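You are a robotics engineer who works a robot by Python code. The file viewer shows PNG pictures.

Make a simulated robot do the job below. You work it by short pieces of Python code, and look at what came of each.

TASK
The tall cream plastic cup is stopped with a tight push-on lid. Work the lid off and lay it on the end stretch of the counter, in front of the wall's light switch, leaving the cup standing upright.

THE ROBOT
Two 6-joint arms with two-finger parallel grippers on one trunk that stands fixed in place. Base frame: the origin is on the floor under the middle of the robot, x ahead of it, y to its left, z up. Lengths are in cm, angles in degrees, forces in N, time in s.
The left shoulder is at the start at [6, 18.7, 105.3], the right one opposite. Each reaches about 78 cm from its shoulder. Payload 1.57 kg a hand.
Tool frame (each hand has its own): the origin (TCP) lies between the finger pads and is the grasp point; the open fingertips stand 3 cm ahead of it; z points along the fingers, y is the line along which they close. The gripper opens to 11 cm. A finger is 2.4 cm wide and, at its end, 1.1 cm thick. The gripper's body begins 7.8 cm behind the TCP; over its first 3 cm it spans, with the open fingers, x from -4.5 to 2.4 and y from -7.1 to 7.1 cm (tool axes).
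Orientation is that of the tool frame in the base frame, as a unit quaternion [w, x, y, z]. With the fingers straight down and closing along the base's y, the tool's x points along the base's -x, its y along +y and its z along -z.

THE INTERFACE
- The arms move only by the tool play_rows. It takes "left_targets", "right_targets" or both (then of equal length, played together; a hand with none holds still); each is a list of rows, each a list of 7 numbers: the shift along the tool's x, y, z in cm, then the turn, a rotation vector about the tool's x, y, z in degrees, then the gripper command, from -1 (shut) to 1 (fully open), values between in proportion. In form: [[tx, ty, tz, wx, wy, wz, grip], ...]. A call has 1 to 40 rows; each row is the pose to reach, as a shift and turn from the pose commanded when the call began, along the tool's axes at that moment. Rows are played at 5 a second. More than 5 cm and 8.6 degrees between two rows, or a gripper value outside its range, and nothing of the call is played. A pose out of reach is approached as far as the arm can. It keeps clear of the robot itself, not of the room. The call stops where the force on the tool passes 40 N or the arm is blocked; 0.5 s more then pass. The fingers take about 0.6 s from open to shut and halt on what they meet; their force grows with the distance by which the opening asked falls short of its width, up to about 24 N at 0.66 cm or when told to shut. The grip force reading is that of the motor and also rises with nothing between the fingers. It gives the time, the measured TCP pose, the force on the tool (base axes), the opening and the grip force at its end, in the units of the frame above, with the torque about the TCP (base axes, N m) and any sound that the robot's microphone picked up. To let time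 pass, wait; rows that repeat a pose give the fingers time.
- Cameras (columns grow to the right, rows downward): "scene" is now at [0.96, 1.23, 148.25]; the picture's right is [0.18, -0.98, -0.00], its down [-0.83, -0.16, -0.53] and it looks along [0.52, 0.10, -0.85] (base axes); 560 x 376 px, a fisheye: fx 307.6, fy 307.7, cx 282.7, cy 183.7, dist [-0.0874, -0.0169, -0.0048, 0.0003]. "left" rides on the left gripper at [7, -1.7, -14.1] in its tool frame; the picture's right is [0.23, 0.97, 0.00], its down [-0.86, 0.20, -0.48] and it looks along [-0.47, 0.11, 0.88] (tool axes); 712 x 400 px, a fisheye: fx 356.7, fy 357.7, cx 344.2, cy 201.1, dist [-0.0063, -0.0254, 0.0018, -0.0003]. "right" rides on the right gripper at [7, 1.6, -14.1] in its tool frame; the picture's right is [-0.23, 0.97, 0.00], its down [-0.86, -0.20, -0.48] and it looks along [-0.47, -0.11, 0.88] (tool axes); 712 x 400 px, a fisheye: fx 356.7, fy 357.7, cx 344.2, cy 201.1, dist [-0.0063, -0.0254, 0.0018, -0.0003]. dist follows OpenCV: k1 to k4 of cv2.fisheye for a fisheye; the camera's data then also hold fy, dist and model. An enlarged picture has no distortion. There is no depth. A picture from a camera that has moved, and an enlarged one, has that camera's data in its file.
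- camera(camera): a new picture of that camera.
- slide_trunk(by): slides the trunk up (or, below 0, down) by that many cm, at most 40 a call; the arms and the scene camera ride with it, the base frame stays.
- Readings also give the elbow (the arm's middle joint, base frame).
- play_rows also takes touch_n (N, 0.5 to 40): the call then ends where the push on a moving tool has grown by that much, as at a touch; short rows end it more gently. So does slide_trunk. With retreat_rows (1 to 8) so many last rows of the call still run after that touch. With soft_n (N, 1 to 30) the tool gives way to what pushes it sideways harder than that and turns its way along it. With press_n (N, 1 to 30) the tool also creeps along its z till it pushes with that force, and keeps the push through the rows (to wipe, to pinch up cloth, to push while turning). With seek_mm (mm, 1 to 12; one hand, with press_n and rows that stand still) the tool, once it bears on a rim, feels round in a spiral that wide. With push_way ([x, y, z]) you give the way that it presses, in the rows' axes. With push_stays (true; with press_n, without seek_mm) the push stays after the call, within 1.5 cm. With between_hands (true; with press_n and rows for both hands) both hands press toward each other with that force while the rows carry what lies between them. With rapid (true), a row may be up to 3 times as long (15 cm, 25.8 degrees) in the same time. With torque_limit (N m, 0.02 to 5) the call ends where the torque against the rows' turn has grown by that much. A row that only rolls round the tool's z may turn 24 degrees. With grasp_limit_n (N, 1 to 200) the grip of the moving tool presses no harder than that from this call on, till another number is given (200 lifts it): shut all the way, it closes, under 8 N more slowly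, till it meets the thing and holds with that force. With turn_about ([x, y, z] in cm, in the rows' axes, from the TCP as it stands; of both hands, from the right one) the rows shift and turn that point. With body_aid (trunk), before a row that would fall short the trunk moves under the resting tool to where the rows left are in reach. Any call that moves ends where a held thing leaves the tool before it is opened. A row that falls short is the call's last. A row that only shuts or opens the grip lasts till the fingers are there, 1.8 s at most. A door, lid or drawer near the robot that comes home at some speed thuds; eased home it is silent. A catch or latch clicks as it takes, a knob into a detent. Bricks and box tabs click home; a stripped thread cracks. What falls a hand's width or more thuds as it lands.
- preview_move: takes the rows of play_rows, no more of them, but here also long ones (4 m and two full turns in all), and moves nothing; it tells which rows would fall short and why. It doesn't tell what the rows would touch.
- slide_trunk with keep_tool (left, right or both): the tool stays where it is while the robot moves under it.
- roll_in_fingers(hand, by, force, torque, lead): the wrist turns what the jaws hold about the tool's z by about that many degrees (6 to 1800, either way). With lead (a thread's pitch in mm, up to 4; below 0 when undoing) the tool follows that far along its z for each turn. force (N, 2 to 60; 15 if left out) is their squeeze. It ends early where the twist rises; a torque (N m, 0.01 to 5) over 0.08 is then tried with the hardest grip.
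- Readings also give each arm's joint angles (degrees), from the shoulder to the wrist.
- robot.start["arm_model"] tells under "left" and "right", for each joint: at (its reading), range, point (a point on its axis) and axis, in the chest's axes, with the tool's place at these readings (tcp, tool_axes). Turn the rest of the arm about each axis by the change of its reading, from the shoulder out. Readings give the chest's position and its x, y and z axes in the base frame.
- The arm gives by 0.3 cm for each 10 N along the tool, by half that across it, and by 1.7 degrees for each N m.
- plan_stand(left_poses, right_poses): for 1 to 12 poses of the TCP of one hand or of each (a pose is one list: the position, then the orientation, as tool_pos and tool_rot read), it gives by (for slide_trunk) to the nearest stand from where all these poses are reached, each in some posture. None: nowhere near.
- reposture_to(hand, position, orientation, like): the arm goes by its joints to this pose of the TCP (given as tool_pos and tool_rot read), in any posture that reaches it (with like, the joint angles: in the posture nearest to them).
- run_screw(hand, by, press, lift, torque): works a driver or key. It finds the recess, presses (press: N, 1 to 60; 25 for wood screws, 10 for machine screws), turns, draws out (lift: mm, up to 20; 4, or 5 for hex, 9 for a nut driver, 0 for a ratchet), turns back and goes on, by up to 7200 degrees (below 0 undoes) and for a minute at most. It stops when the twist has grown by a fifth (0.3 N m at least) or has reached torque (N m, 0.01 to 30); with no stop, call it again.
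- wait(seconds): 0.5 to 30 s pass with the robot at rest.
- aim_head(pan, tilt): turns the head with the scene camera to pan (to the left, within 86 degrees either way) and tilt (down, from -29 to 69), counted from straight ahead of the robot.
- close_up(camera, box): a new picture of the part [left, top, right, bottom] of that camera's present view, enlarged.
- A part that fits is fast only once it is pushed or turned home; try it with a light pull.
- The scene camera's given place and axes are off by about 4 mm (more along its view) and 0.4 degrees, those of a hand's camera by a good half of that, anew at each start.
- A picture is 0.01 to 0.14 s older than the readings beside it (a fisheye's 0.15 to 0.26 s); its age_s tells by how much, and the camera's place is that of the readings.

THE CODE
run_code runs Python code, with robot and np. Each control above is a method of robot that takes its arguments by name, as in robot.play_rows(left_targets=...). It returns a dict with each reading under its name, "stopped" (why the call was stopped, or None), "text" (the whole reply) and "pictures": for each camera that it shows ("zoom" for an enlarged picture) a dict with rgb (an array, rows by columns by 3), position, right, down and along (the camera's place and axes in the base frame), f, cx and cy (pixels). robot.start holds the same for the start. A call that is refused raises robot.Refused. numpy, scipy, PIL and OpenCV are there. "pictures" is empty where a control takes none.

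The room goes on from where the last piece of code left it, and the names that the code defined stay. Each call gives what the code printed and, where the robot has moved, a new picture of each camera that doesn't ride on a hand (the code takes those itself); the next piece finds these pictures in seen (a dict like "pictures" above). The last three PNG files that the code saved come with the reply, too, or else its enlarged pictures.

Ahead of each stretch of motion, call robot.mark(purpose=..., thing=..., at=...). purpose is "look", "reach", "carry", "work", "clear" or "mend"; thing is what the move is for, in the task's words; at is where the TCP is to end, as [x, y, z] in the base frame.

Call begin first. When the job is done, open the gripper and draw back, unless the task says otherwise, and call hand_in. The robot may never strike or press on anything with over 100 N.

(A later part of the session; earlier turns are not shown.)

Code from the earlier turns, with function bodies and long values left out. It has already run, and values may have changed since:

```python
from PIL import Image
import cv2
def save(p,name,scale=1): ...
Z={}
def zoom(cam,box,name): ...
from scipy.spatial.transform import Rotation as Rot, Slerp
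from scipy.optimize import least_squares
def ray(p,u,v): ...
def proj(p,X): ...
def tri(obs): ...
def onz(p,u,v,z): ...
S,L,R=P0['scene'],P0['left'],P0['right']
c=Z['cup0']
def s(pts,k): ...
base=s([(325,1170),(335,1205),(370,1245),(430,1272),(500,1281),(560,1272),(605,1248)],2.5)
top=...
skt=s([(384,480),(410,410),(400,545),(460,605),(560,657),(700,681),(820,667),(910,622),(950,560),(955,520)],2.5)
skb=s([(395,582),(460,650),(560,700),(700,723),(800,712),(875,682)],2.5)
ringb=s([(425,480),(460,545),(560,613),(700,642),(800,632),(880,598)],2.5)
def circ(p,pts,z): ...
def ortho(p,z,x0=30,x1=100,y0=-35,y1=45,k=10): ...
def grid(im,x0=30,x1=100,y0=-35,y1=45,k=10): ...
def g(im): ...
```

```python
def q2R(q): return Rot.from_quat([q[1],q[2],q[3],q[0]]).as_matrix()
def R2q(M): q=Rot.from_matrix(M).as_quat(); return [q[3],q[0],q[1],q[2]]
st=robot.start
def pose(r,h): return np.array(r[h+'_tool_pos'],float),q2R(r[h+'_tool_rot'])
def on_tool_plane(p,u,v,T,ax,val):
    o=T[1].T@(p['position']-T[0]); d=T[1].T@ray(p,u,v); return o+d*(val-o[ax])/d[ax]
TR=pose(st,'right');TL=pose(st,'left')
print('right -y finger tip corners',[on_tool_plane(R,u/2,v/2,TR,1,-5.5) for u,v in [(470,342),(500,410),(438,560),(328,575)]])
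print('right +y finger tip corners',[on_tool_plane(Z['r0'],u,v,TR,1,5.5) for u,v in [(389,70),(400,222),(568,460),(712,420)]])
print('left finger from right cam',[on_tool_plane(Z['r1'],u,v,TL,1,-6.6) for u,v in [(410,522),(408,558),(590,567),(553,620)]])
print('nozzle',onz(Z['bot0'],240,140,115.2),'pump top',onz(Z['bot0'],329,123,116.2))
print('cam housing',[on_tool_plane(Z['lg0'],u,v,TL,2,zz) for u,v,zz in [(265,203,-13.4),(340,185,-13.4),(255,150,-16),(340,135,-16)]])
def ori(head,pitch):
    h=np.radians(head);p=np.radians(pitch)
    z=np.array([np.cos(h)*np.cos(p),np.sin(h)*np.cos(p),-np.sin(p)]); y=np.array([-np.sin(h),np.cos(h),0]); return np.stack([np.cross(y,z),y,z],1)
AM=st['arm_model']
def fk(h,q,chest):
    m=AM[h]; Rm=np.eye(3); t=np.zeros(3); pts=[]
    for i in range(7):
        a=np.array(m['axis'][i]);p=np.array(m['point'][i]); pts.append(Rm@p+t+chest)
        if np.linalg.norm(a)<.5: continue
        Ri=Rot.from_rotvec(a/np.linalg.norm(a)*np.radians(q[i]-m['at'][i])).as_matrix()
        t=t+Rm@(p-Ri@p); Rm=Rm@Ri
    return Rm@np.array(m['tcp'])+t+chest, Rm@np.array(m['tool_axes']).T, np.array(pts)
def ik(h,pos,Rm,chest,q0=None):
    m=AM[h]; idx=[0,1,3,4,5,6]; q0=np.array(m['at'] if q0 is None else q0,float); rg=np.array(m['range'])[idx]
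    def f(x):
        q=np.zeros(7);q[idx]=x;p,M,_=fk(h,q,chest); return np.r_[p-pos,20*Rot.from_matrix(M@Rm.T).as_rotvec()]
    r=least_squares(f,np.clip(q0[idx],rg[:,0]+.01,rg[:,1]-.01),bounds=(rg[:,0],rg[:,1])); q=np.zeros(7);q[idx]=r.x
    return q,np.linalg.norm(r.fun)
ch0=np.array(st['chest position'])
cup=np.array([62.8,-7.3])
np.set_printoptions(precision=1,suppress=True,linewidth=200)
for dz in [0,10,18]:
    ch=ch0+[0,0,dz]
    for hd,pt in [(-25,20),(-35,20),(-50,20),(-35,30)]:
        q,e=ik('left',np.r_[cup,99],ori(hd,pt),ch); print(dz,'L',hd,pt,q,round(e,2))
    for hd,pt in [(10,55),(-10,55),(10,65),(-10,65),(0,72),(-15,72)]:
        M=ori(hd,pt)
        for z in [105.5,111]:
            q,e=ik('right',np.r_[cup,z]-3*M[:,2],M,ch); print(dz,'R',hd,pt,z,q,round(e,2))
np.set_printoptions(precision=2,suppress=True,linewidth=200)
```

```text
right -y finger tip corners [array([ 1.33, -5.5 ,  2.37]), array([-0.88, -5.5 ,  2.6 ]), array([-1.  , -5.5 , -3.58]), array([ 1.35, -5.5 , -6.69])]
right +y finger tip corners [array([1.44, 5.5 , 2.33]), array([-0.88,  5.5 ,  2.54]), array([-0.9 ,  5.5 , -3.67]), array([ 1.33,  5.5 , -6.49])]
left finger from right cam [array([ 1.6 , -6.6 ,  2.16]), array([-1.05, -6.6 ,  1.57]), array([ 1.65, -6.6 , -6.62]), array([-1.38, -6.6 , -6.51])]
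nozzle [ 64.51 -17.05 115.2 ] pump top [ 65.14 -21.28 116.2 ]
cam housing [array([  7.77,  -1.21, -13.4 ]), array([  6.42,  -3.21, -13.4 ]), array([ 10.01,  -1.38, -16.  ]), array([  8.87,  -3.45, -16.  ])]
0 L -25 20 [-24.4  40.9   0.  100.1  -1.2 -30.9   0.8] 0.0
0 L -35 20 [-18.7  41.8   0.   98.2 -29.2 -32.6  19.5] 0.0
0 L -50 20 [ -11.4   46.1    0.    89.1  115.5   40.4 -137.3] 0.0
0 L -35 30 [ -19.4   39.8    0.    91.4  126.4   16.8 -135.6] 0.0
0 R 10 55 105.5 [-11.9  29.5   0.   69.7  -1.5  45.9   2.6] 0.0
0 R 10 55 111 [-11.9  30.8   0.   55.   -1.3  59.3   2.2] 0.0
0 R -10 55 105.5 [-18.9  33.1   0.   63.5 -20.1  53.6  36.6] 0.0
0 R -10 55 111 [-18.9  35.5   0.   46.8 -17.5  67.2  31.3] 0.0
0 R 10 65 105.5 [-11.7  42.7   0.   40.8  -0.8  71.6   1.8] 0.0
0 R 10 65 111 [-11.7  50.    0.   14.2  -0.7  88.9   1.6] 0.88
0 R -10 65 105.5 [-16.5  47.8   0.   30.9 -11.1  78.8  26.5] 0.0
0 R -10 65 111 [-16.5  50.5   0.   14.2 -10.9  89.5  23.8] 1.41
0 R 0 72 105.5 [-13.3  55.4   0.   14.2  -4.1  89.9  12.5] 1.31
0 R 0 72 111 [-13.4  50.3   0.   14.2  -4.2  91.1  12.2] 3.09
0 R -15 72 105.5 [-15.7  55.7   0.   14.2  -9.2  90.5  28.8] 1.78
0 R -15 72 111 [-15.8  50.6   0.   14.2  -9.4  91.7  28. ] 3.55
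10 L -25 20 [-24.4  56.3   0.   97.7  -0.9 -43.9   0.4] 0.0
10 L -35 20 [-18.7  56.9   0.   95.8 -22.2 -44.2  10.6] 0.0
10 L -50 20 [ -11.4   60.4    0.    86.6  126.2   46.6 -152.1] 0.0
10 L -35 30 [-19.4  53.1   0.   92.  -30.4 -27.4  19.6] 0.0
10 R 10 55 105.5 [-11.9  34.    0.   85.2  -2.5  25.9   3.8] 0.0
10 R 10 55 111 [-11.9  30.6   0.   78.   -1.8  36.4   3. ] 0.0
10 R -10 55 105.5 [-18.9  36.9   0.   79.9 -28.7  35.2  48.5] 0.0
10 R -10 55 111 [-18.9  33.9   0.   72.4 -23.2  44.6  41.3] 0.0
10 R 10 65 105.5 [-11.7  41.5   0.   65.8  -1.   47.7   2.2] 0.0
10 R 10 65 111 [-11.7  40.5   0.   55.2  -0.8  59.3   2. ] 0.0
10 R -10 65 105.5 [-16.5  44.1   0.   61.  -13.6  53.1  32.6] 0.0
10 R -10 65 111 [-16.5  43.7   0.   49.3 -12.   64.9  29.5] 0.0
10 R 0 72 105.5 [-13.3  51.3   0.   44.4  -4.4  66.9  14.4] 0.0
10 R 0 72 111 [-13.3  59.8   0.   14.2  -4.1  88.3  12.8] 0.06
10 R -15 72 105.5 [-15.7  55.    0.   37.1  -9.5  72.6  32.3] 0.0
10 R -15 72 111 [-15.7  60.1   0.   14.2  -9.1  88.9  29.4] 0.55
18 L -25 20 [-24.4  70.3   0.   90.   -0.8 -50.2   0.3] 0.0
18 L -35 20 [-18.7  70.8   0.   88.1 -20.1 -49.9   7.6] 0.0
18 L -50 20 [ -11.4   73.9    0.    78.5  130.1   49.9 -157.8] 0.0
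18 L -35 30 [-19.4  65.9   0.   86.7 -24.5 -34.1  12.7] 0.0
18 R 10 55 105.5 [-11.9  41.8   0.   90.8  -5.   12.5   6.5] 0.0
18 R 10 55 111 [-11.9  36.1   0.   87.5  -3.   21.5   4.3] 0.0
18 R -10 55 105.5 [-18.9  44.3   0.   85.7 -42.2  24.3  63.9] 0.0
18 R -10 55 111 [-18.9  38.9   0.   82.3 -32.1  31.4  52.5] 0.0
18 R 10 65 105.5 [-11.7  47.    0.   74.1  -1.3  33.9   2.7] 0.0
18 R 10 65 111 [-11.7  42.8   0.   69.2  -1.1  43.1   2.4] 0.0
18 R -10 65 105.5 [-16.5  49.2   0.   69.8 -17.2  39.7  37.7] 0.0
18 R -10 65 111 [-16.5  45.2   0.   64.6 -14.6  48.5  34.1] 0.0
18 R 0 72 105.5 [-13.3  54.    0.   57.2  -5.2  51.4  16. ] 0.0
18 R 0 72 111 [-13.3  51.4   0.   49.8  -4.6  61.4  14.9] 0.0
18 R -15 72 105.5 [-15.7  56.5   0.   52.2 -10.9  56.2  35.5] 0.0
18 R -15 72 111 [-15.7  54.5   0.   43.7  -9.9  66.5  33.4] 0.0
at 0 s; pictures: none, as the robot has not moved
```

```python
def show(r):
    print('stopped:',r['stopped']); print(r['text'])
ML=ori(-25,22); MR=ori(-3,70)
print(robot.plan_stand(left_poses=[[62.8,-7.3,99,*R2q(ML)]],right_poses=[[*(np.r_[cup,111]-3*MR[:,2]),*R2q(MR)]])['text'])
robot.mark(purpose='reach',thing='tall cream plastic cup and its lid',at=[62.8,-7.3,108])
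r=robot.slide_trunk(by=13,keep_tool='both'); show(r)
def rows_from(T0,poses,grips):
    out=[]
    for (p,M),gq in zip(poses,grips):
        out.append([*map(float,T0[1].T@(p-T0[0])),*map(float,np.degrees(Rot.from_matrix(T0[1].T@M).as_rotvec())),float(gq)])
    return out
def ease(n): t=np.arange(1,n+1)/n; return t*t*(3-2*t)
def line(T0,T1,n,sv=None):
    sv=ease(n) if sv is None else sv
    rv=Rot.from_matrix(T0[1].T@T1[1]).as_rotvec()
    return [(T0[0]+(T1[0]-T0[0])*a,T0[1]@Rot.from_rotvec(rv*a).as_matrix()) for a in sv]
ch=np.array(r['chest position'])
TL=pose(r,'left');TR=pose(r,'right')
hL=np.array([np.cos(np.radians(-25)),np.sin(np.radians(-25)),0])
preL=(np.r_[cup,100.5]-9*hL,ML); preR=(np.r_[cup,110.5]-3*MR[:,2]-[1,0,0],MR)
q0=np.array(r['left_joint angles']); q1,e=ik('left',*preL,ch,[-25,55,0,100,0,-40,0]); print(q1,e)
n=20
pl=[]
p00=fk('left',q0,ch)
for a in ease(n):
    p,M,_=fk('left',q0+(q1-q0)*a,ch); pl.append((p+(TL[0]-p00[0])*(1-a),M))
pr=line(TR,preR,n)
for a,b in zip(pl,pr): print(a[0],b[0])
print(ik('right',*preR,ch))
rl=rows_from(TL,pl,[1]*n); rr=rows_from(TR,pr,[1]*n)
print(robot.preview_move(left_targets=rl,right_targets=rr)['text'])
```

```text
by: 20.0
stopped: None
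clock: 2.6
left_tool_pos: [39.79, 8.36, 117.3]
left_tool_rot: [-0.001, 0.0, 1.0, 0.0]
left_wrist_force: [0.9, -0.4, -0.3]
left_wrist_torque: [0.03, -0.01, 0.01]
left_finger_gap: 11.0
left_grasp_force: 0.0
left_joint angles: [-17.0, 13.9, 0.0, 91.2, 0.1, 74.9, 17.0]
left_elbow: [15.48, 16.0, 145.1]
right_tool_pos: [35.47, -19.92, 121.75]
right_tool_rot: [0.0, -0.001, 1.0, 0.0]
right_wrist_force: [-0.5, -0.1, 0.0]
right_wrist_torque: [-0.03, -0.03, -0.02]
right_finger_gap: 11.0
right_grasp_force: 0.0
right_joint angles: [2.3, 1.4, 0.0, 97.4, 0.0, 81.3, -2.4]
right_elbow: [10.09, -19.06, 146.52]
trunk travel left (down, up): [-71.1, 27.9]
chest position: [0.04, -0.02, 118.14]
chest axes: [[1.0, 0.0, -0.0008], [0.0, 1.0, 0.0003], [0.0008, -0.0003, 1.0]]
head pan, tilt: [10.6, 58.0]
[-24.23  48.44   0.   120.7   -0.88 -55.     0.2 ] 0.7947698598851304
[ 40.06   8.25 117.05] [ 35.65 -19.83 121.69]
[ 40.82   7.92 116.36] [ 36.18 -19.57 121.51]
[ 41.99   7.41 115.29] [ 37.01 -19.15 121.24]
[ 43.47   6.74 113.92] [ 38.1  -18.6  120.87]
[ 45.16   5.93 112.34] [ 39.42 -17.94 120.43]
[ 46.94   5.02 110.65] [ 40.94 -17.18 119.93]
[ 48.73   4.04 108.92] [ 42.6  -16.35 119.37]
[ 50.42   3.02 107.23] [ 44.38 -15.46 118.78]
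[ 51.94   2.   105.67] [ 46.23 -14.53 118.16]
[ 53.22   1.   104.29] [ 48.12 -13.58 117.53]
[ 54.24   0.07 103.12] [ 50.01 -12.64 116.9 ]
[ 54.97  -0.78 102.19] [ 51.87 -11.71 116.29]
[ 55.42  -1.51 101.5 ] [ 53.65 -10.82 115.69]
[ 55.63  -2.13 101.03] [ 55.31  -9.98 115.14]
[ 55.64  -2.63 100.75] [ 56.82  -9.23 114.64]
[ 55.51  -3.01 100.63] [ 58.14  -8.56 114.2 ]
[ 55.31  -3.29 100.6 ] [ 59.24  -8.02 113.83]
[ 55.1   -3.47 100.63] [ 60.07  -7.6  113.56]
[ 54.94  -3.57 100.67] [ 60.59  -7.34 113.38]
[ 54.88  -3.61 100.68] [ 60.78  -7.25 113.32]
(array([-14.36,  45.4 ,   0.  ,  51.62,  -6.5 ,  64.02,  19.23]), np.float64(3.514381123017593e-13))
every row is in reach
at 3 s; pictures: scene
```

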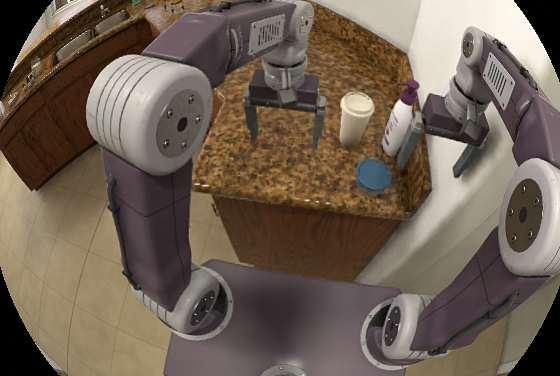

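```python
from scipy.spatial import cKDTree
zoom('scene',[325,85,390,150],'cup1')
Image.fromarray(Z['cup1']['rgb']).resize((1120,1120),Image.LANCZOS).save('cup1.png')
def box(x,y,z,d=.6):
    return np.array(np.meshgrid(*[np.linspace(a,b,max(2,int(abs(b-a)/d)+1)) for a,b in (x,y,z)])).reshape(3,-1).T
def handpts(h,gap=11):
    sg=-1 if h=='left' else 1; g2=gap/2
    cyl=np.array([[-1+4*np.cos(a),4*np.sin(a),z] for a in np.linspace(0,6.28,24) for z in np.arange(-28,-13,1)])
    return np.vstack([box((-1.3,1.3),(g2,g2+1.7),(-8,3)),box((-1.3,1.3),(-g2-1.7,-g2),(-8,3)),box((-4.5,2.4),(-7.1,7.1),(-13.5,-7.8),1),box((4,10.5),(0,sg*3.8),(-18,-13),1),cyl])
def W(h,T,gap=11): return handpts(h,gap)@T[1].T+T[0]
def cylpts(c,r0,r1,z0,z1): return np.array([[c[0]+k*(r0+(r1-r0)*t)*np.cos(a),c[1]+k*(r0+(r1-r0)*t)*np.sin(a),z0+(z1-z0)*t] for a in np.linspace(0,6.28,60) for t in np.linspace(0,1,int((z1-z0)*2)+2) for k in (1,.6,.2)])
OB={'cup':np.vstack([cylpts(cup,3,4.3,91.5,105.6),cylpts(cup,4.66,4.66,105.6,106.4),cylpts(cup,3.85,3.85,106.4,107.7)]),'tub':cylpts((48,-13.9),4.9,4.9,91.5,96.3),'bottle':np.vstack([box((59.3,70),(-24,-18),(91.5,110)),box((63,67),(-23,-16.8),(110,116.5))])}
OBT={k:cKDTree(v) for k,v in OB.items()}
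def clear(pl,pr,gl=11,gr=11):
    for a,b in zip(pl,pr):
        A=W('left',a,gl);B=W('right',b,gr)
        print(a[0],b[0],'LR %.1f'%cKDTree(A).query(B)[0].min(),'L',{k:round(float(t.query(A)[0].min()),1) for k,t in OBT.items()},'z%.1f'%(A[:,2].min()-91.5),'R',{k:round(float(t.query(B)[0].min()),1) for k,t in OBT.items()},'y%.1f'%B[:,1].min())
preL=(np.r_[cup,100.5]-9*hL,ori(-25,26))
n=20
pl=[]
for a in ease(n):
    p=TL[0]+(preL[0]-TL[0])*a
    az=np.degrees(np.arctan2(p[1]-18.7,p[0]-6))
    M=ori(az+(-25+24.53)*a,90+(26-90)*a)@Rot.from_rotvec([0,0,np.radians(-17*(1-a))]).as_matrix()
    pl.append((p,M))
rl=rows_from(TL,pl,[1]*n); print(np.array(rl)[[0,1,-1]])
clear(pl,pr)
print(robot.preview_move(left_targets=rl,right_targets=rr)['text'])
clear([(np.r_[cup,99]-.5*hL,ML)],[(np.r_[cup,105.3]-3*MR[:,2],MR)],7.2,11)
```

```text
cup1 (560, 560, 3) {'position': array([  0.96,   1.23, 161.06]), 'right': array([ 0.18, -0.98, -0.  ]), 'down': array([-0.83, -0.16, -0.53]), 'along': array([ 0.52,  0.1 , -0.85]), 'f': 2089.1, 'cx': -270.2, 'cy': 767.8, 'age_s': 0.201}
[[ -0.11  -0.09   0.12   0.14  -0.56   0.22   1.  ]
 [ -0.42  -0.33   0.47   0.52  -1.83   0.82   1.  ]
 [-14.89 -11.86  16.77  13.93 -63.05  22.35   1.  ]]
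[ 39.9    8.27 117.18] [ 35.65 -19.83 121.69] LR 13.8 L {'cup': 20.1, 'tub': 21.3, 'bottle': 26.6} z22.7 R {'cup': 25.0, 'tub': 23.2, 'bottle': 24.0} y-27.0
[ 40.21   8.03 116.83] [ 36.18 -19.57 121.51] LR 13.3 L {'cup': 19.6, 'tub': 20.9, 'bottle': 26.2} z22.2 R {'cup': 24.4, 'tub': 22.9, 'bottle': 23.4} y-26.8
[ 40.69   7.64 116.28] [ 37.01 -19.15 121.24] LR 12.5 L {'cup': 18.9, 'tub': 20.2, 'bottle': 25.5} z21.6 R {'cup': 23.4, 'tub': 22.5, 'bottle': 22.5} y-26.4
[ 41.33   7.13 115.55] [ 38.1  -18.6  120.87] LR 11.5 L {'cup': 18.0, 'tub': 19.3, 'bottle': 24.6} z20.7 R {'cup': 22.2, 'tub': 21.9, 'bottle': 21.3} y-25.8
[ 42.11   6.51 114.67] [ 39.42 -17.94 120.43] LR 10.2 L {'cup': 16.9, 'tub': 18.3, 'bottle': 23.5} z19.7 R {'cup': 20.7, 'tub': 21.3, 'bottle': 19.9} y-25.2
[ 43.     5.8  113.67] [ 40.94 -17.18 119.93] LR 8.7 L {'cup': 15.7, 'tub': 17.1, 'bottle': 22.3} z18.6 R {'cup': 19.0, 'tub': 20.7, 'bottle': 18.3} y-24.4
[ 43.97   5.02 112.57] [ 42.6  -16.35 119.37] LR 7.2 L {'cup': 14.3, 'tub': 15.7, 'bottle': 21.0} z17.3 R {'cup': 17.2, 'tub': 20.1, 'bottle': 16.5} y-23.6
[ 45.02   4.19 111.39] [ 44.38 -15.46 118.78] LR 5.6 L {'cup': 13.0, 'tub': 14.1, 'bottle': 19.7} z16.1 R {'cup': 15.2, 'tub': 19.4, 'bottle': 14.6} y-22.7
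[ 46.11   3.32 110.16] [ 46.23 -14.53 118.16] LR 4.2 L {'cup': 11.6, 'tub': 12.5, 'bottle': 18.4} z14.8 R {'cup': 13.3, 'tub': 18.7, 'bottle': 12.7} y-21.8
[ 47.22   2.43 108.9 ] [ 48.12 -13.58 117.53] LR 3.0 L {'cup': 10.2, 'tub': 10.9, 'bottle': 17.0} z13.6 R {'cup': 11.4, 'tub': 18.1, 'bottle': 10.7} y-20.8
[ 48.33   1.55 107.64] [ 50.01 -12.64 116.9 ] LR 3.5 L {'cup': 9.0, 'tub': 9.3, 'bottle': 15.6} z12.4 R {'cup': 9.5, 'tub': 17.4, 'bottle': 8.7} y-19.9
[ 49.41   0.68 106.41] [ 51.87 -11.71 116.29] LR 4.7 L {'cup': 7.8, 'tub': 7.9, 'bottle': 14.3} z11.3 R {'cup': 7.8, 'tub': 16.8, 'bottle': 6.8} y-19.0
[ 50.46  -0.16 105.23] [ 53.65 -10.82 115.69] LR 5.8 L {'cup': 6.8, 'tub': 6.5, 'bottle': 13.1} z10.3 R {'cup': 6.4, 'tub': 16.2, 'bottle': 5.0} y-18.1
[ 51.43  -0.94 104.13] [ 55.31  -9.98 115.14] LR 6.8 L {'cup': 6.2, 'tub': 5.4, 'bottle': 11.9} z9.4 R {'cup': 5.3, 'tub': 15.7, 'bottle': 3.5} y-17.3
[ 52.32  -1.64 103.12] [ 56.82  -9.23 114.64] LR 7.6 L {'cup': 5.6, 'tub': 4.4, 'bottle': 10.9} z8.5 R {'cup': 4.6, 'tub': 15.5, 'bottle': 2.7} y-16.5
[ 53.1   -2.26 102.25] [ 58.14  -8.56 114.2 ] LR 8.3 L {'cup': 5.1, 'tub': 3.5, 'bottle': 9.9} z7.8 R {'cup': 4.0, 'tub': 15.4, 'bottle': 2.6} y-15.9
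[ 53.74  -2.78 101.52] [ 59.24  -8.02 113.83] LR 8.8 L {'cup': 4.6, 'tub': 2.9, 'bottle': 9.2} z7.3 R {'cup': 3.5, 'tub': 15.4, 'bottle': 2.4} y-15.3
[ 54.23  -3.16 100.97] [ 60.07  -7.6  113.56] LR 9.0 L {'cup': 4.3, 'tub': 2.5, 'bottle': 8.6} z6.2 R {'cup': 3.3, 'tub': 15.5, 'bottle': 2.2} y-14.9
[ 54.54  -3.41 100.62] [ 60.59  -7.34 113.38] LR 9.1 L {'cup': 4.2, 'tub': 2.3, 'bottle': 8.3} z5.5 R {'cup': 3.1, 'tub': 15.6, 'bottle': 2.2} y-14.6
[ 54.64  -3.5  100.5 ] [ 60.78  -7.25 113.32] LR 9.2 L {'cup': 4.1, 'tub': 2.2, 'bottle': 8.1} z5.3 R {'cup': 3.1, 'tub': 15.6, 'bottle': 2.3} y-14.6
every row is in reach
[62.35 -7.09 99.  ] [ 61.78  -7.25 108.12] LR 1.7 L {'cup': 0.0, 'tub': 3.5, 'bottle': 4.7} z2.6 R {'cup': 0.9, 'tub': 11.9, 'bottle': 2.4} y-14.6
at 3 s; pictures: scene, cup1.png
```

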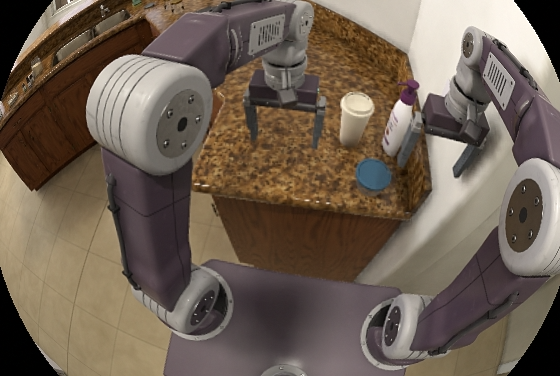

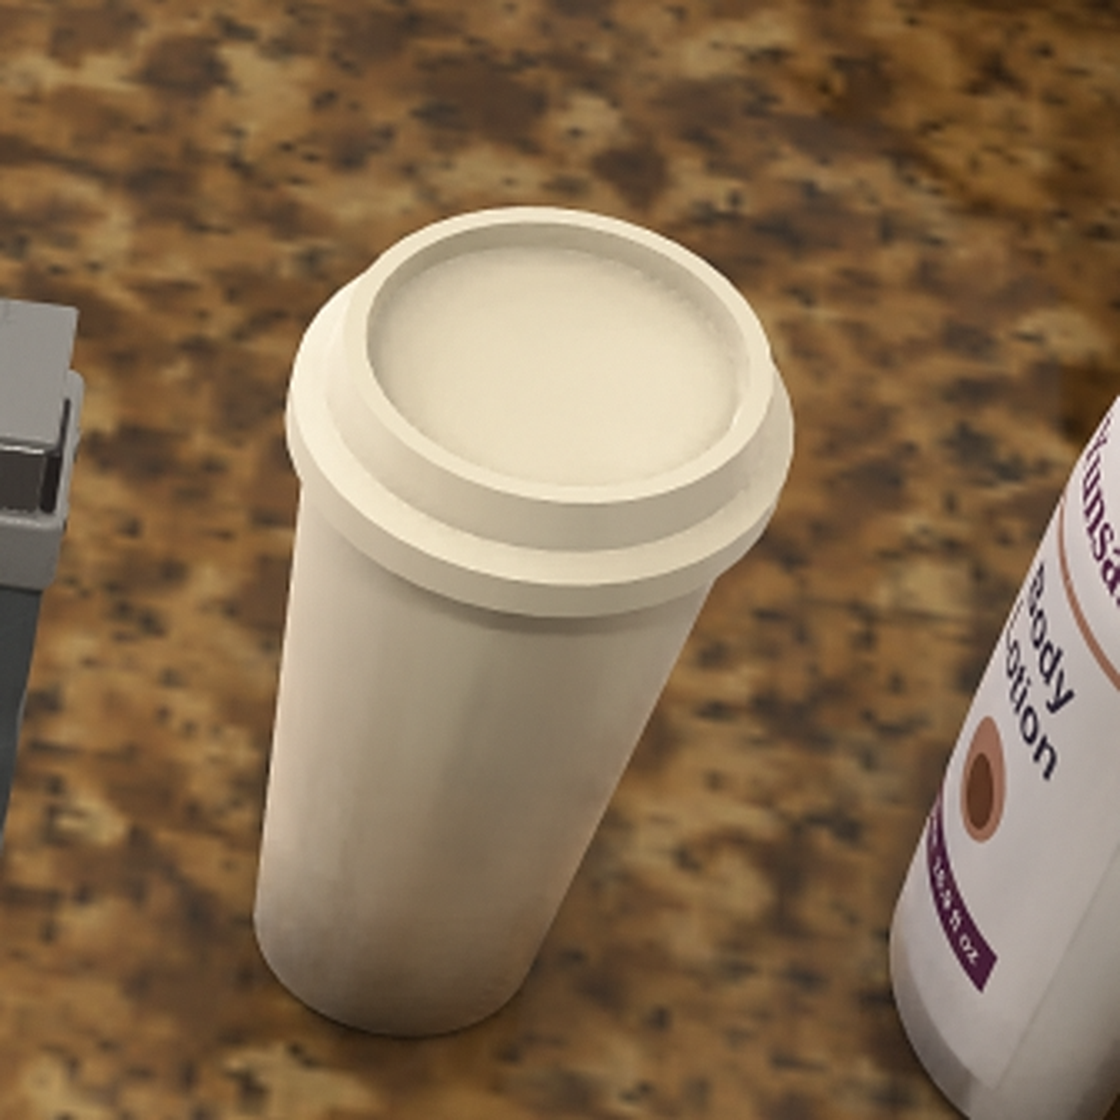

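```python
preL=(np.r_[cup,101.2]-9*hL,ori(-25,26))
n=16; pl=[]
for a in ease(n):
    p=TL[0]+(preL[0]-TL[0])*a
    az=np.degrees(np.arctan2(p[1]-18.7,p[0]-6))
    pl.append((p,ori(az+(-25+24.53)*a,90+(26-90)*a)@Rot.from_rotvec([0,0,np.radians(-17*(1-a))]).as_matrix()))
robot.mark(purpose='reach',thing='tall cream plastic cup',at=[62.3,-7.1,98.8])
r=robot.play_rows(left_targets=rows_from(TL,pl,[1]*n)); show(r)
CL=pl[-1]
L1=robot.camera(camera='left')['pictures']['left']; save(L1,'left.png',2)
```

```text
stopped: None
clock: 6.6
left_tool_pos: [54.72, -3.43, 101.4]
left_tool_rot: [0.517, 0.184, 0.828, -0.115]
left_wrist_force: [0.9, -0.5, -0.1]
left_wrist_torque: [-0.02, 0.02, 0.0]
left_finger_gap: 11.0
left_grasp_force: 0.0
left_joint angles: [-24.1, 45.0, 0.0, 121.8, -1.2, -50.8, 0.4]
left_elbow: [26.54, 9.41, 136.08]
right_tool_pos: [35.51, -19.95, 121.77]
right_tool_rot: [0.0, -0.001, 1.0, 0.0]
right_wrist_force: [-0.5, -0.2, 0.2]
right_wrist_torque: [-0.02, -0.01, -0.02]
right_finger_gap: 11.0
right_grasp_force: 0.1
right_joint angles: [2.3, 1.4, 0.0, 97.3, 0.0, 81.4, -2.4]
right_elbow: [10.09, -19.06, 146.52]
left joints allow a turn about the tool's z of: [170.0, -170.0]
trunk travel left (down, up): [-71.1, 27.9]
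chest position: [0.08, -0.05, 118.14]
chest axes: [[1.0, 0.0, -0.0011], [0.0, 1.0, 0.0005], [0.0011, -0.0005, 1.0]]
head pan, tilt: [10.6, 58.0]
at 7 s; pictures: scene, left.png
```

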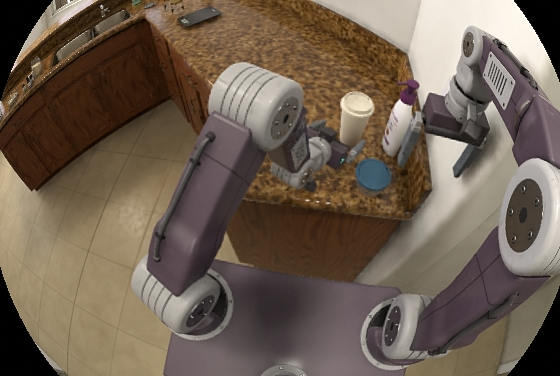

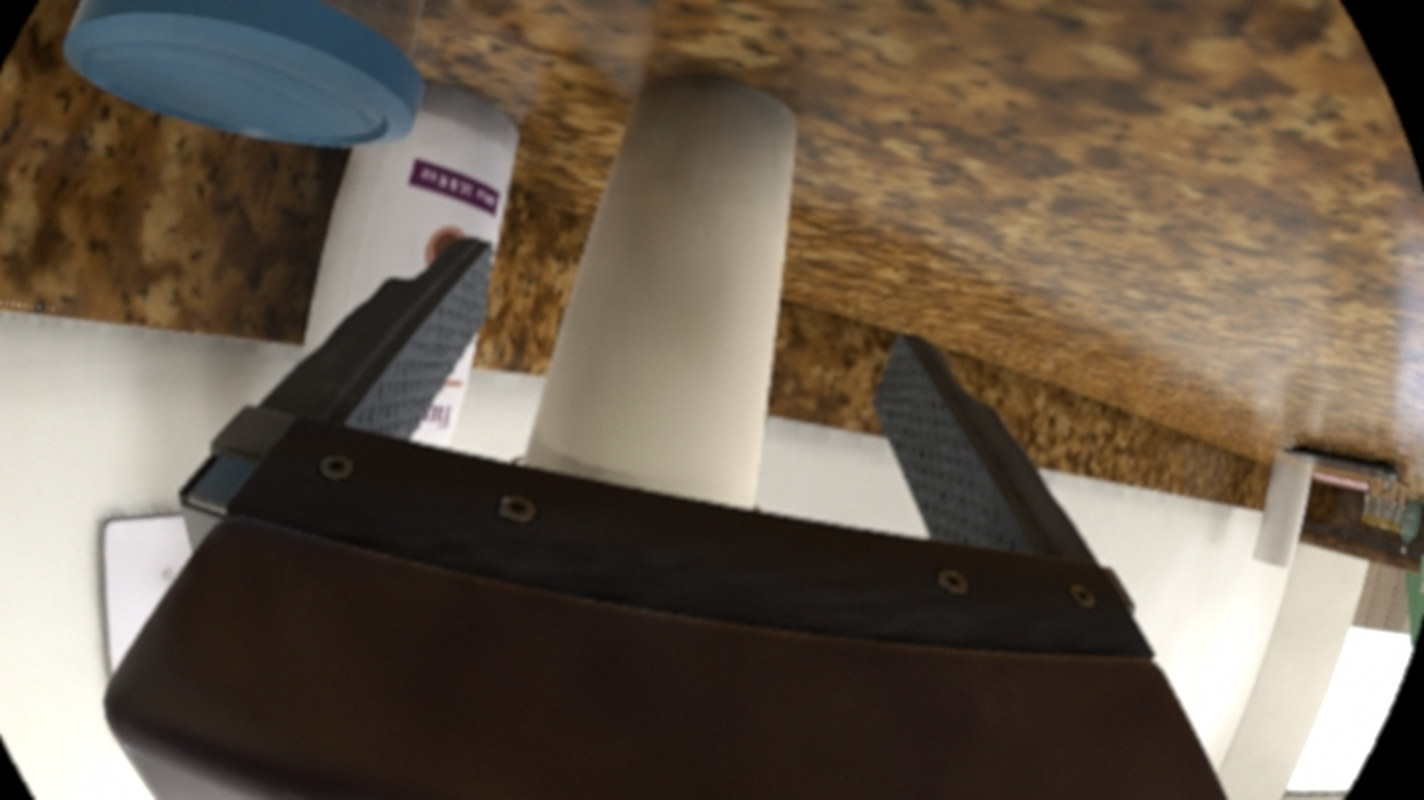

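```python
p=zoom('left',[225,25,445,265],'l1')
def overlay(p,circs,name,k=2):
    im=cv2.resize(p['rgb'],None,fx=k,fy=k,interpolation=cv2.INTER_CUBIC)
    for (cx,cy,z,rr) in circs:
        a=np.linspace(0,2*np.pi,90); uv=(proj(p,np.stack([cx+rr*np.cos(a),cy+rr*np.sin(a),a*0+z],1))+.5)*k-.5
        for u,v in uv: cv2.circle(im,(int(round(u)),int(round(v))),1,(255,0,0),-1)
    Image.fromarray(im).save(name)
overlay(p,[(*cup,91.5,3),(*cup,105.6,4.66),(*cup,105.6,4.25)],'l1.png')
```

```text
l1 (712, 712, 3) {'position': array([ 39.88,   1.68, 101.45]), 'right': array([ 0.32,  0.92, -0.2 ]), 'down': array([0.04, 0.2 , 0.98]), 'along': array([ 0.95, -0.32,  0.03]), 'f': 946.9, 'cx': 385.9, 'cy': 533.8, 'age_s': 0.21}
at 7 s; pictures: l1.png
```

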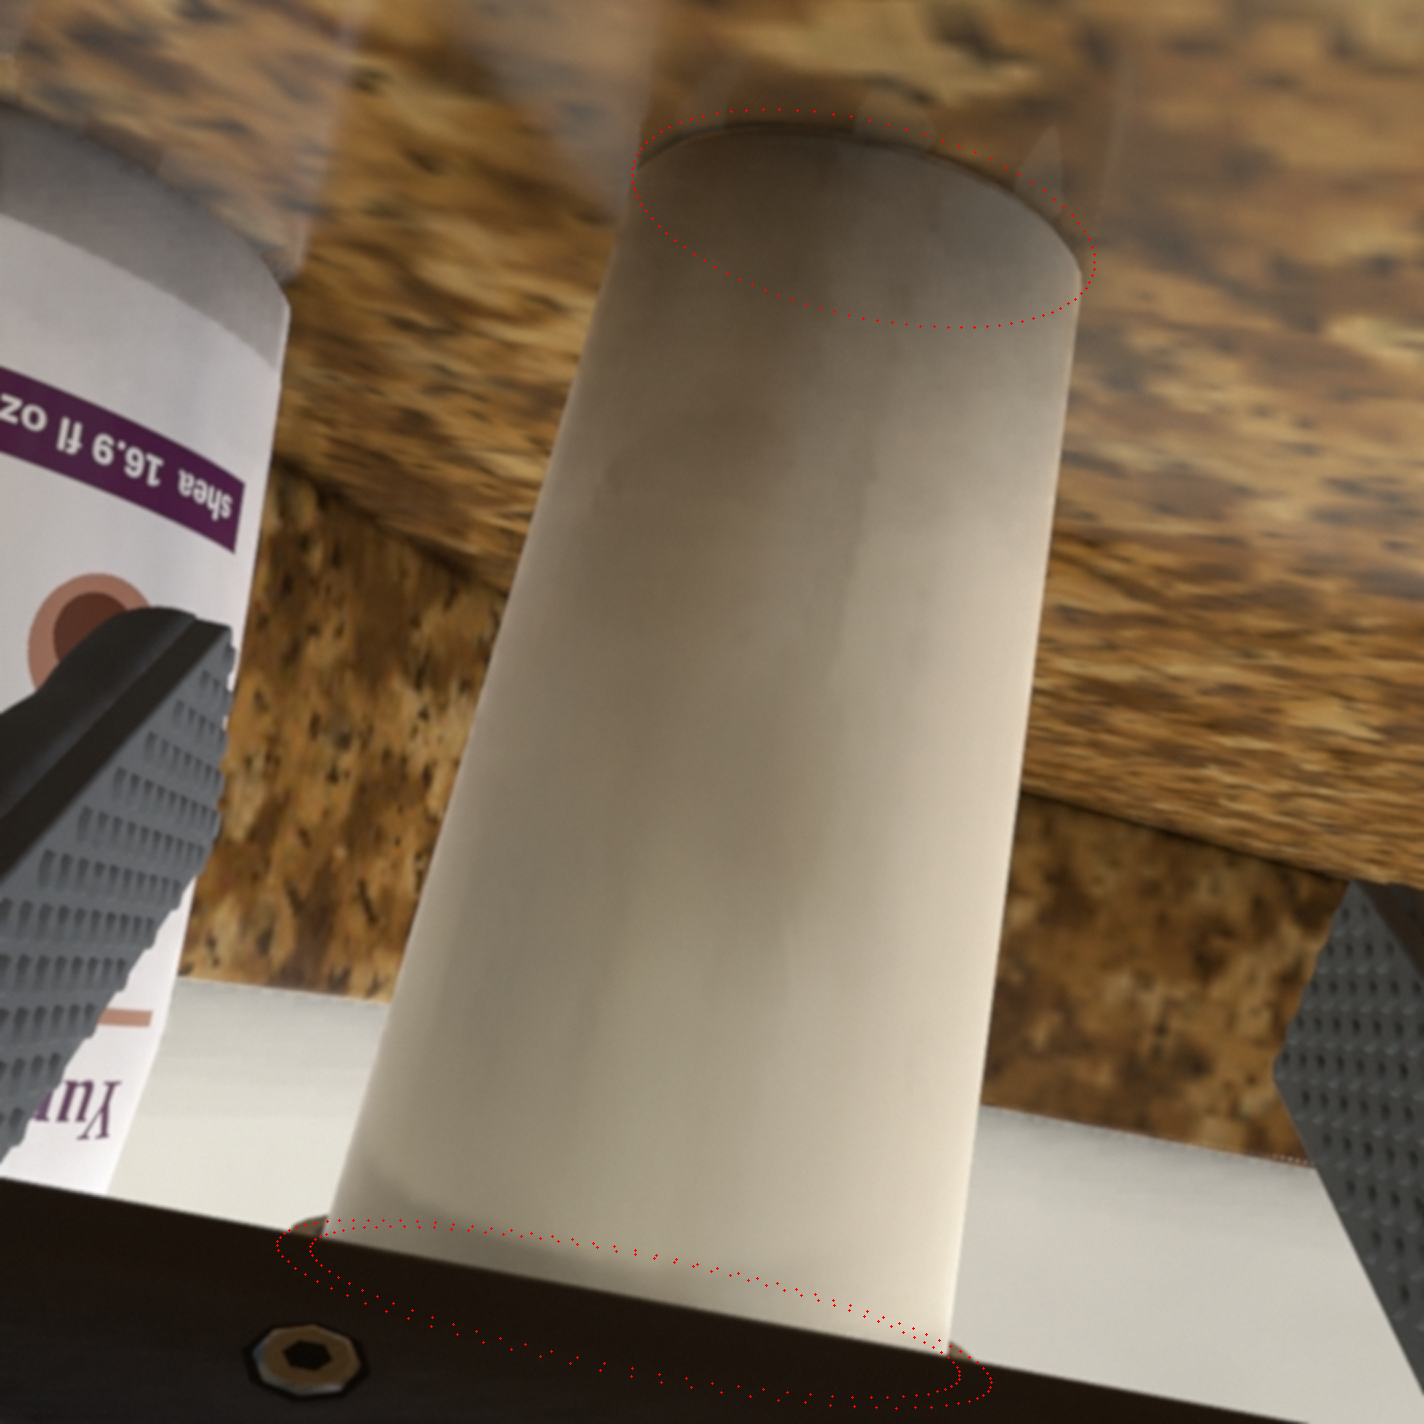

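```python
cup=np.array([62.95,-7.4])
gL=(np.r_[cup,98.8]-.6*hL,ML)
n=8; pl=line(CL,gL,n)
clear(pl[::2],[TR]*4)
robot.mark(purpose='reach',thing='tall cream plastic cup',at=list(map(float,gL[0])))
r=robot.play_rows(left_targets=rows_from(CL,pl+[gL],[1]*n+[-1]),grasp_limit_n=14); show(r)
CL=gL
p=zoom('scene',[310,80,400,170],'cup2')
L2=robot.camera(camera='left')['pictures']['left']; save(L2,'left.png',1.5)
```

```text
[ 54.98  -3.65 101.1 ] [ 35.47 -19.92 121.75] LR 12.0 L {'cup': 3.8, 'tub': 2.8, 'bottle': 7.8} z5.8 R {'cup': 25.2, 'tub': 23.3, 'bottle': 24.2} y-27.1
[ 57.1   -4.65 100.44] [ 35.47 -19.92 121.75] LR 13.1 L {'cup': 2.5, 'tub': 3.2, 'bottle': 5.9} z4.8 R {'cup': 25.2, 'tub': 23.3, 'bottle': 24.2} y-27.1
[59.95 -5.99 99.56] [ 35.47 -19.92 121.75] LR 14.5 L {'cup': 1.7, 'tub': 3.6, 'bottle': 4.1} z3.5 R {'cup': 25.2, 'tub': 23.3, 'bottle': 24.2} y-27.1
[62.07 -6.99 98.9 ] [ 35.47 -19.92 121.75] LR 14.6 L {'cup': 1.7, 'tub': 3.4, 'bottle': 3.1} z2.6 R {'cup': 25.2, 'tub': 23.3, 'bottle': 24.2} y-27.1
stopped: None
clock: 10.3
left_tool_pos: [62.47, -7.05, 99.11]
left_tool_rot: [0.547, 0.18, 0.809, -0.12]
left_wrist_force: [0.8, -0.3, 0.9]
left_wrist_torque: [-0.01, -0.04, -0.04]
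left_finger_gap: 7.23
left_grasp_force: 13.9
left_joint angles: [-24.4, 59.1, 0.0, 97.4, -0.8, -44.5, 0.1]
left_elbow: [30.01, 7.94, 130.24]
right_tool_pos: [35.51, -19.96, 121.77]
right_tool_rot: [0.0, -0.001, 1.0, 0.0]
right_wrist_force: [-0.2, -0.1, 0.6]
right_wrist_torque: [-0.03, 0.01, 0.02]
right_finger_gap: 11.0
right_grasp_force: 0.0
right_joint angles: [2.3, 1.3, 0.0, 97.4, 0.0, 81.4, -2.4]
right_elbow: [10.09, -19.06, 146.52]
left joints allow a turn about the tool's z of: [170.0, -170.0]
trunk travel left (down, up): [-71.1, 27.9]
chest position: [0.16, -0.02, 118.03]
chest axes: [[1.0, 0.0, -0.0013], [0.0, 1.0, 0.0007], [0.0013, -0.0007, 1.0]]
head pan, tilt: [10.6, 58.0]
cup2 (560, 560, 3) {'position': array([  1.04,   1.17, 161.07]), 'right': array([ 0.18, -0.98, -0.  ]), 'down': array([-0.83, -0.16, -0.53]), 'along': array([ 0.52,  0.1 , -0.85]), 'f': 1636.2, 'cx': -145.9, 'cy': 627.9, 'age_s': 0.21}
at 10 s; pictures: scene, cup2.png, left.png
```

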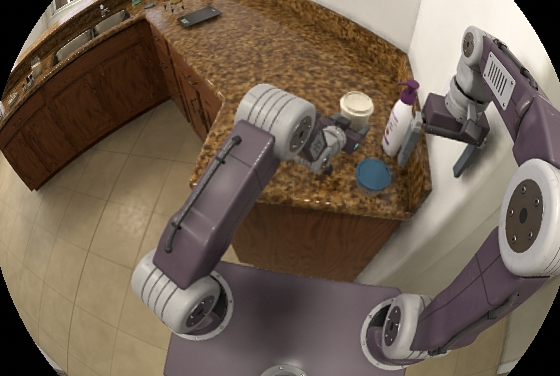

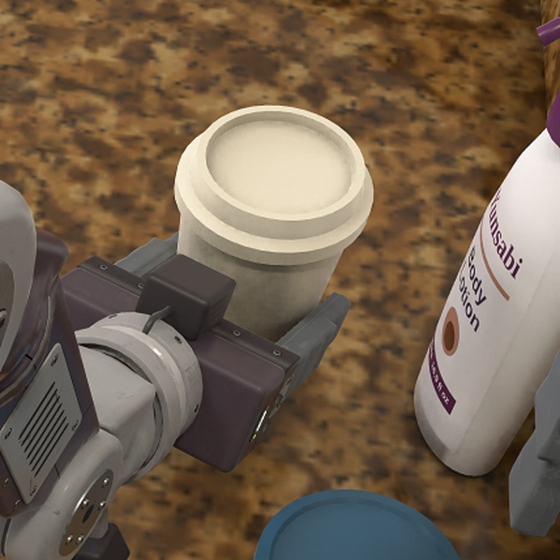

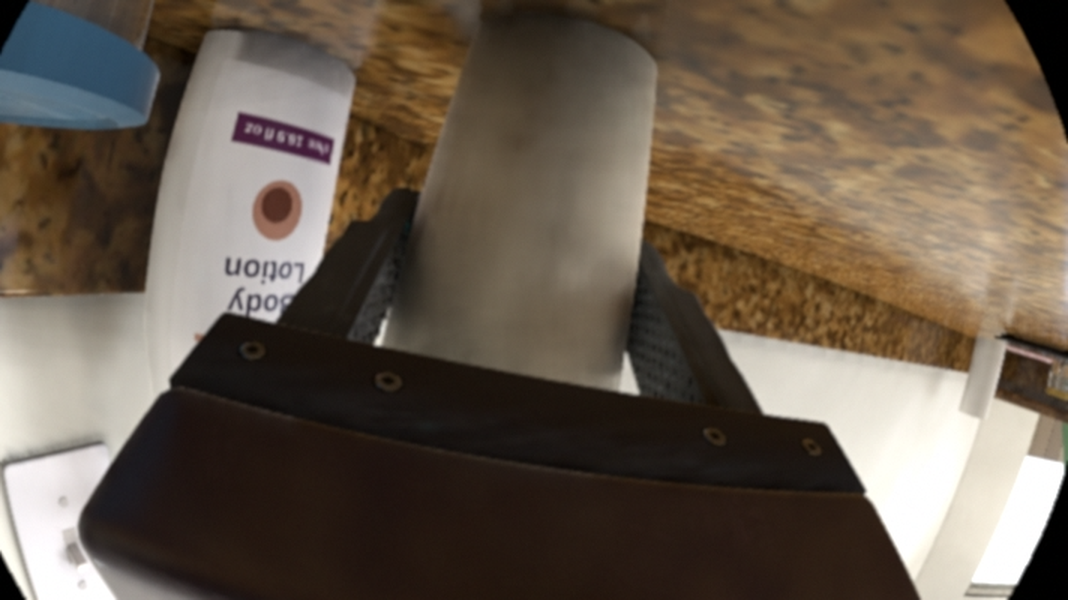

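```python
TR=pose(r,'right')
MR=ori(-5,70)
preR=(np.r_[cup,110.0]-3*MR[:,2]-[1,0,0],MR)
n=14; pr=line(TR,preR,n)
pr=[(p+np.array([0,1.2*np.sin(np.pi*a),0]),M) for (p,M),a in zip(pr,ease(n))]
clear([CL]*n,pr,7.2,11)
rr=rows_from(TR,pr,[1]*n)
pv=robot.preview_move(right_targets=rr)['text']; print(pv)
if 'every row' in pv:
    robot.mark(purpose='reach',thing='push-on lid',at=list(map(float,np.r_[cup,105.3]-3*MR[:,2])))
    r=robot.play_rows(right_targets=rr); show(r); CR=pr[-1]
    R1=robot.camera(camera='right')['pictures']['right']
    overlay(R1,[(*cup,107.6,3.83),(*cup,106.35,4.66),(*cup,105.55,4.66)],'right.png')
```

```text
[62.41 -7.15 98.8 ] [ 35.88 -19.72 121.64] LR 14.3 L {'cup': 0.0, 'tub': 3.3, 'bottle': 4.7} z2.4 R {'cup': 24.7, 'tub': 23.1, 'bottle': 23.8} y-26.9
[62.41 -7.15 98.8 ] [ 36.92 -19.05 121.27] LR 13.4 L {'cup': 0.0, 'tub': 3.3, 'bottle': 4.7} z2.4 R {'cup': 23.5, 'tub': 22.5, 'bottle': 22.6} y-26.3
[62.41 -7.15 98.8 ] [ 38.51 -18.03 120.71] LR 12.0 L {'cup': 0.0, 'tub': 3.3, 'bottle': 4.7} z2.4 R {'cup': 21.6, 'tub': 21.7, 'bottle': 20.9} y-25.2
[62.41 -7.15 98.8 ] [ 40.55 -16.75 120.  ] LR 10.4 L {'cup': 0.0, 'tub': 3.3, 'bottle': 4.7} z2.4 R {'cup': 19.3, 'tub': 20.8, 'bottle': 18.7} y-24.0
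[62.41 -7.15 98.8 ] [ 42.92 -15.32 119.16] LR 8.6 L {'cup': 0.0, 'tub': 3.3, 'bottle': 4.7} z2.4 R {'cup': 16.7, 'tub': 19.9, 'bottle': 16.2} y-22.6
[62.41 -7.15 98.8 ] [ 45.51 -13.85 118.25] LR 6.6 L {'cup': 0.0, 'tub': 3.3, 'bottle': 4.7} z2.4 R {'cup': 13.9, 'tub': 18.8, 'bottle': 13.4} y-21.1
[62.41 -7.15 98.8 ] [ 48.22 -12.44 117.29] LR 5.1 L {'cup': 0.0, 'tub': 3.3, 'bottle': 4.7} z2.4 R {'cup': 11.1, 'tub': 17.8, 'bottle': 10.6} y-19.7
[62.41 -7.15 98.8 ] [ 50.92 -11.16 116.34] LR 4.1 L {'cup': 0.0, 'tub': 3.3, 'bottle': 4.7} z2.4 R {'cup': 8.4, 'tub': 16.9, 'bottle': 7.8} y-18.5
[62.41 -7.15 98.8 ] [ 53.52 -10.05 115.43] LR 3.7 L {'cup': 0.0, 'tub': 3.3, 'bottle': 4.7} z2.4 R {'cup': 6.2, 'tub': 15.9, 'bottle': 5.1} y-17.4
[62.41 -7.15 98.8 ] [ 55.89  -9.12 114.59] LR 4.1 L {'cup': 0.0, 'tub': 3.3, 'bottle': 4.7} z2.4 R {'cup': 4.7, 'tub': 15.2, 'bottle': 3.2} y-16.5
[62.41 -7.15 98.8 ] [ 57.93  -8.37 113.88] LR 4.1 L {'cup': 0.0, 'tub': 3.3, 'bottle': 4.7} z2.4 R {'cup': 3.7, 'tub': 14.9, 'bottle': 2.7} y-15.7
[62.41 -7.15 98.8 ] [ 59.52  -7.8  113.31] LR 4.0 L {'cup': 0.0, 'tub': 3.3, 'bottle': 4.7} z2.4 R {'cup': 3.1, 'tub': 14.9, 'bottle': 2.5} y-15.2
[62.41 -7.15 98.8 ] [ 60.56  -7.44 112.95] LR 4.0 L {'cup': 0.0, 'tub': 3.3, 'bottle': 4.7} z2.4 R {'cup': 2.7, 'tub': 15.0, 'bottle': 2.2} y-14.8
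[62.41 -7.15 98.8 ] [ 60.93  -7.31 112.82] LR 4.0 L {'cup': 0.0, 'tub': 3.3, 'bottle': 4.7} z2.4 R {'cup': 2.6, 'tub': 15.1, 'bottle': 2.2} y-14.7
every row is in reach
stopped: None
clock: 14.2
left_tool_pos: [62.49, -7.06, 99.11]
left_tool_rot: [0.547, 0.18, 0.809, -0.12]
left_wrist_force: [0.2, -0.5, 0.4]
left_wrist_torque: [0.0, -0.04, 0.0]
left_finger_gap: 7.22
left_grasp_force: 14.3
left_joint angles: [-24.5, 59.0, 0.0, 97.5, -0.6, -44.5, 0.0]
left_elbow: [29.94, 7.78, 130.08]
right_tool_pos: [60.76, -7.37, 112.95]
right_tool_rot: [0.174, 0.045, 0.984, -0.007]
right_wrist_force: [-0.9, 0.2, 0.9]
right_wrist_torque: [-0.01, 0.01, 0.03]
right_finger_gap: 11.0
right_grasp_force: 0.1
right_joint angles: [-14.7, 44.3, 0.0, 54.1, -7.3, 62.7, 22.1]
right_elbow: [27.72, -12.88, 136.0]
right joints allow a turn about the tool's z of: [150.0, -190.0]
trunk travel left (down, up): [-71.1, 27.9]
chest position: [0.29, -0.04, 118.19]
chest axes: [[1.0, 0.0, -0.002], [0.0, 1.0, 0.0003], [0.002, -0.0003, 1.0]]
head pan, tilt: [10.6, 58.0]
at 14 s; pictures: scene, right.png
```

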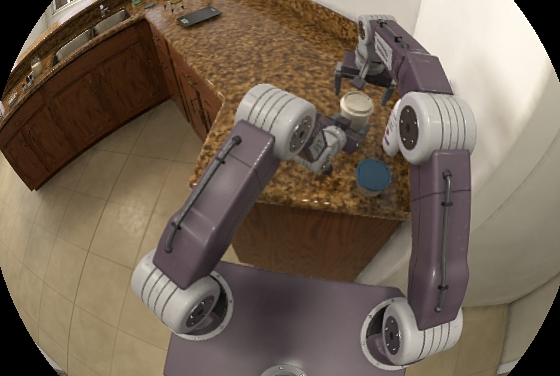

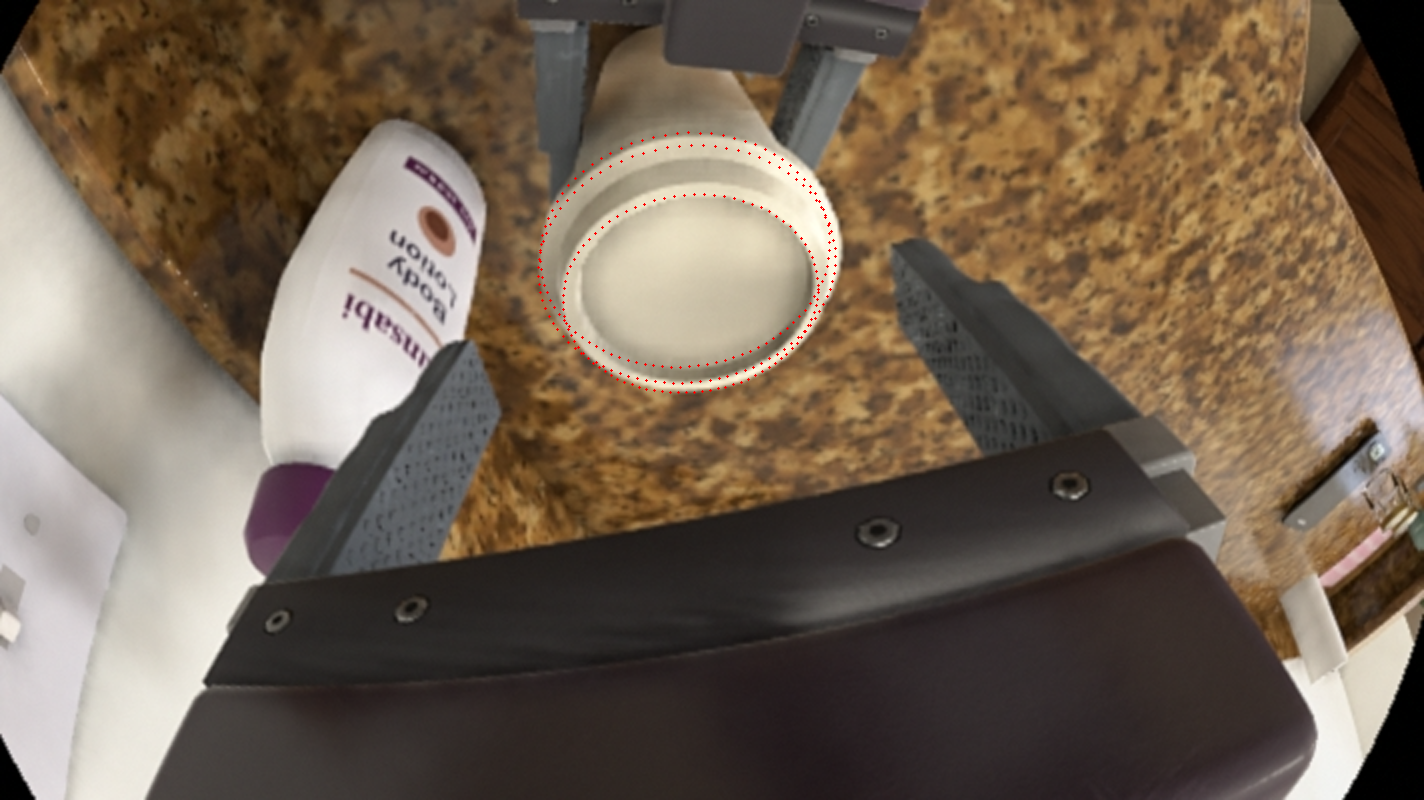

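```python
p=zoom('right',[255,40,435,220],'r2'); save(p,'r2.png',2)
p=zoom('scene',[315,55,405,145],'s2'); save(p,'s2.png',2)
```

```text
r2 (712, 712, 3) {'position': array([ 49.42,  -4.63, 123.83]), 'right': array([0.3 , 0.95, 0.08]), 'down': array([ 0.62, -0.26,  0.74]), 'along': array([ 0.73, -0.17, -0.67]), 'f': 1278.0, 'cx': 352.8, 'cy': 639.0, 'age_s': 0.212}
s2 (560, 560, 3) {'position': array([  1.16,   1.23, 161.07]), 'right': array([ 0.18, -0.98, -0.  ]), 'down': array([-0.83, -0.16, -0.53]), 'along': array([ 0.52,  0.1 , -0.85]), 'f': 1533.2, 'cx': -160.9, 'cy': 755.1, 'age_s': 0.19}
at 14 s; pictures: r2.png, s2.png
```

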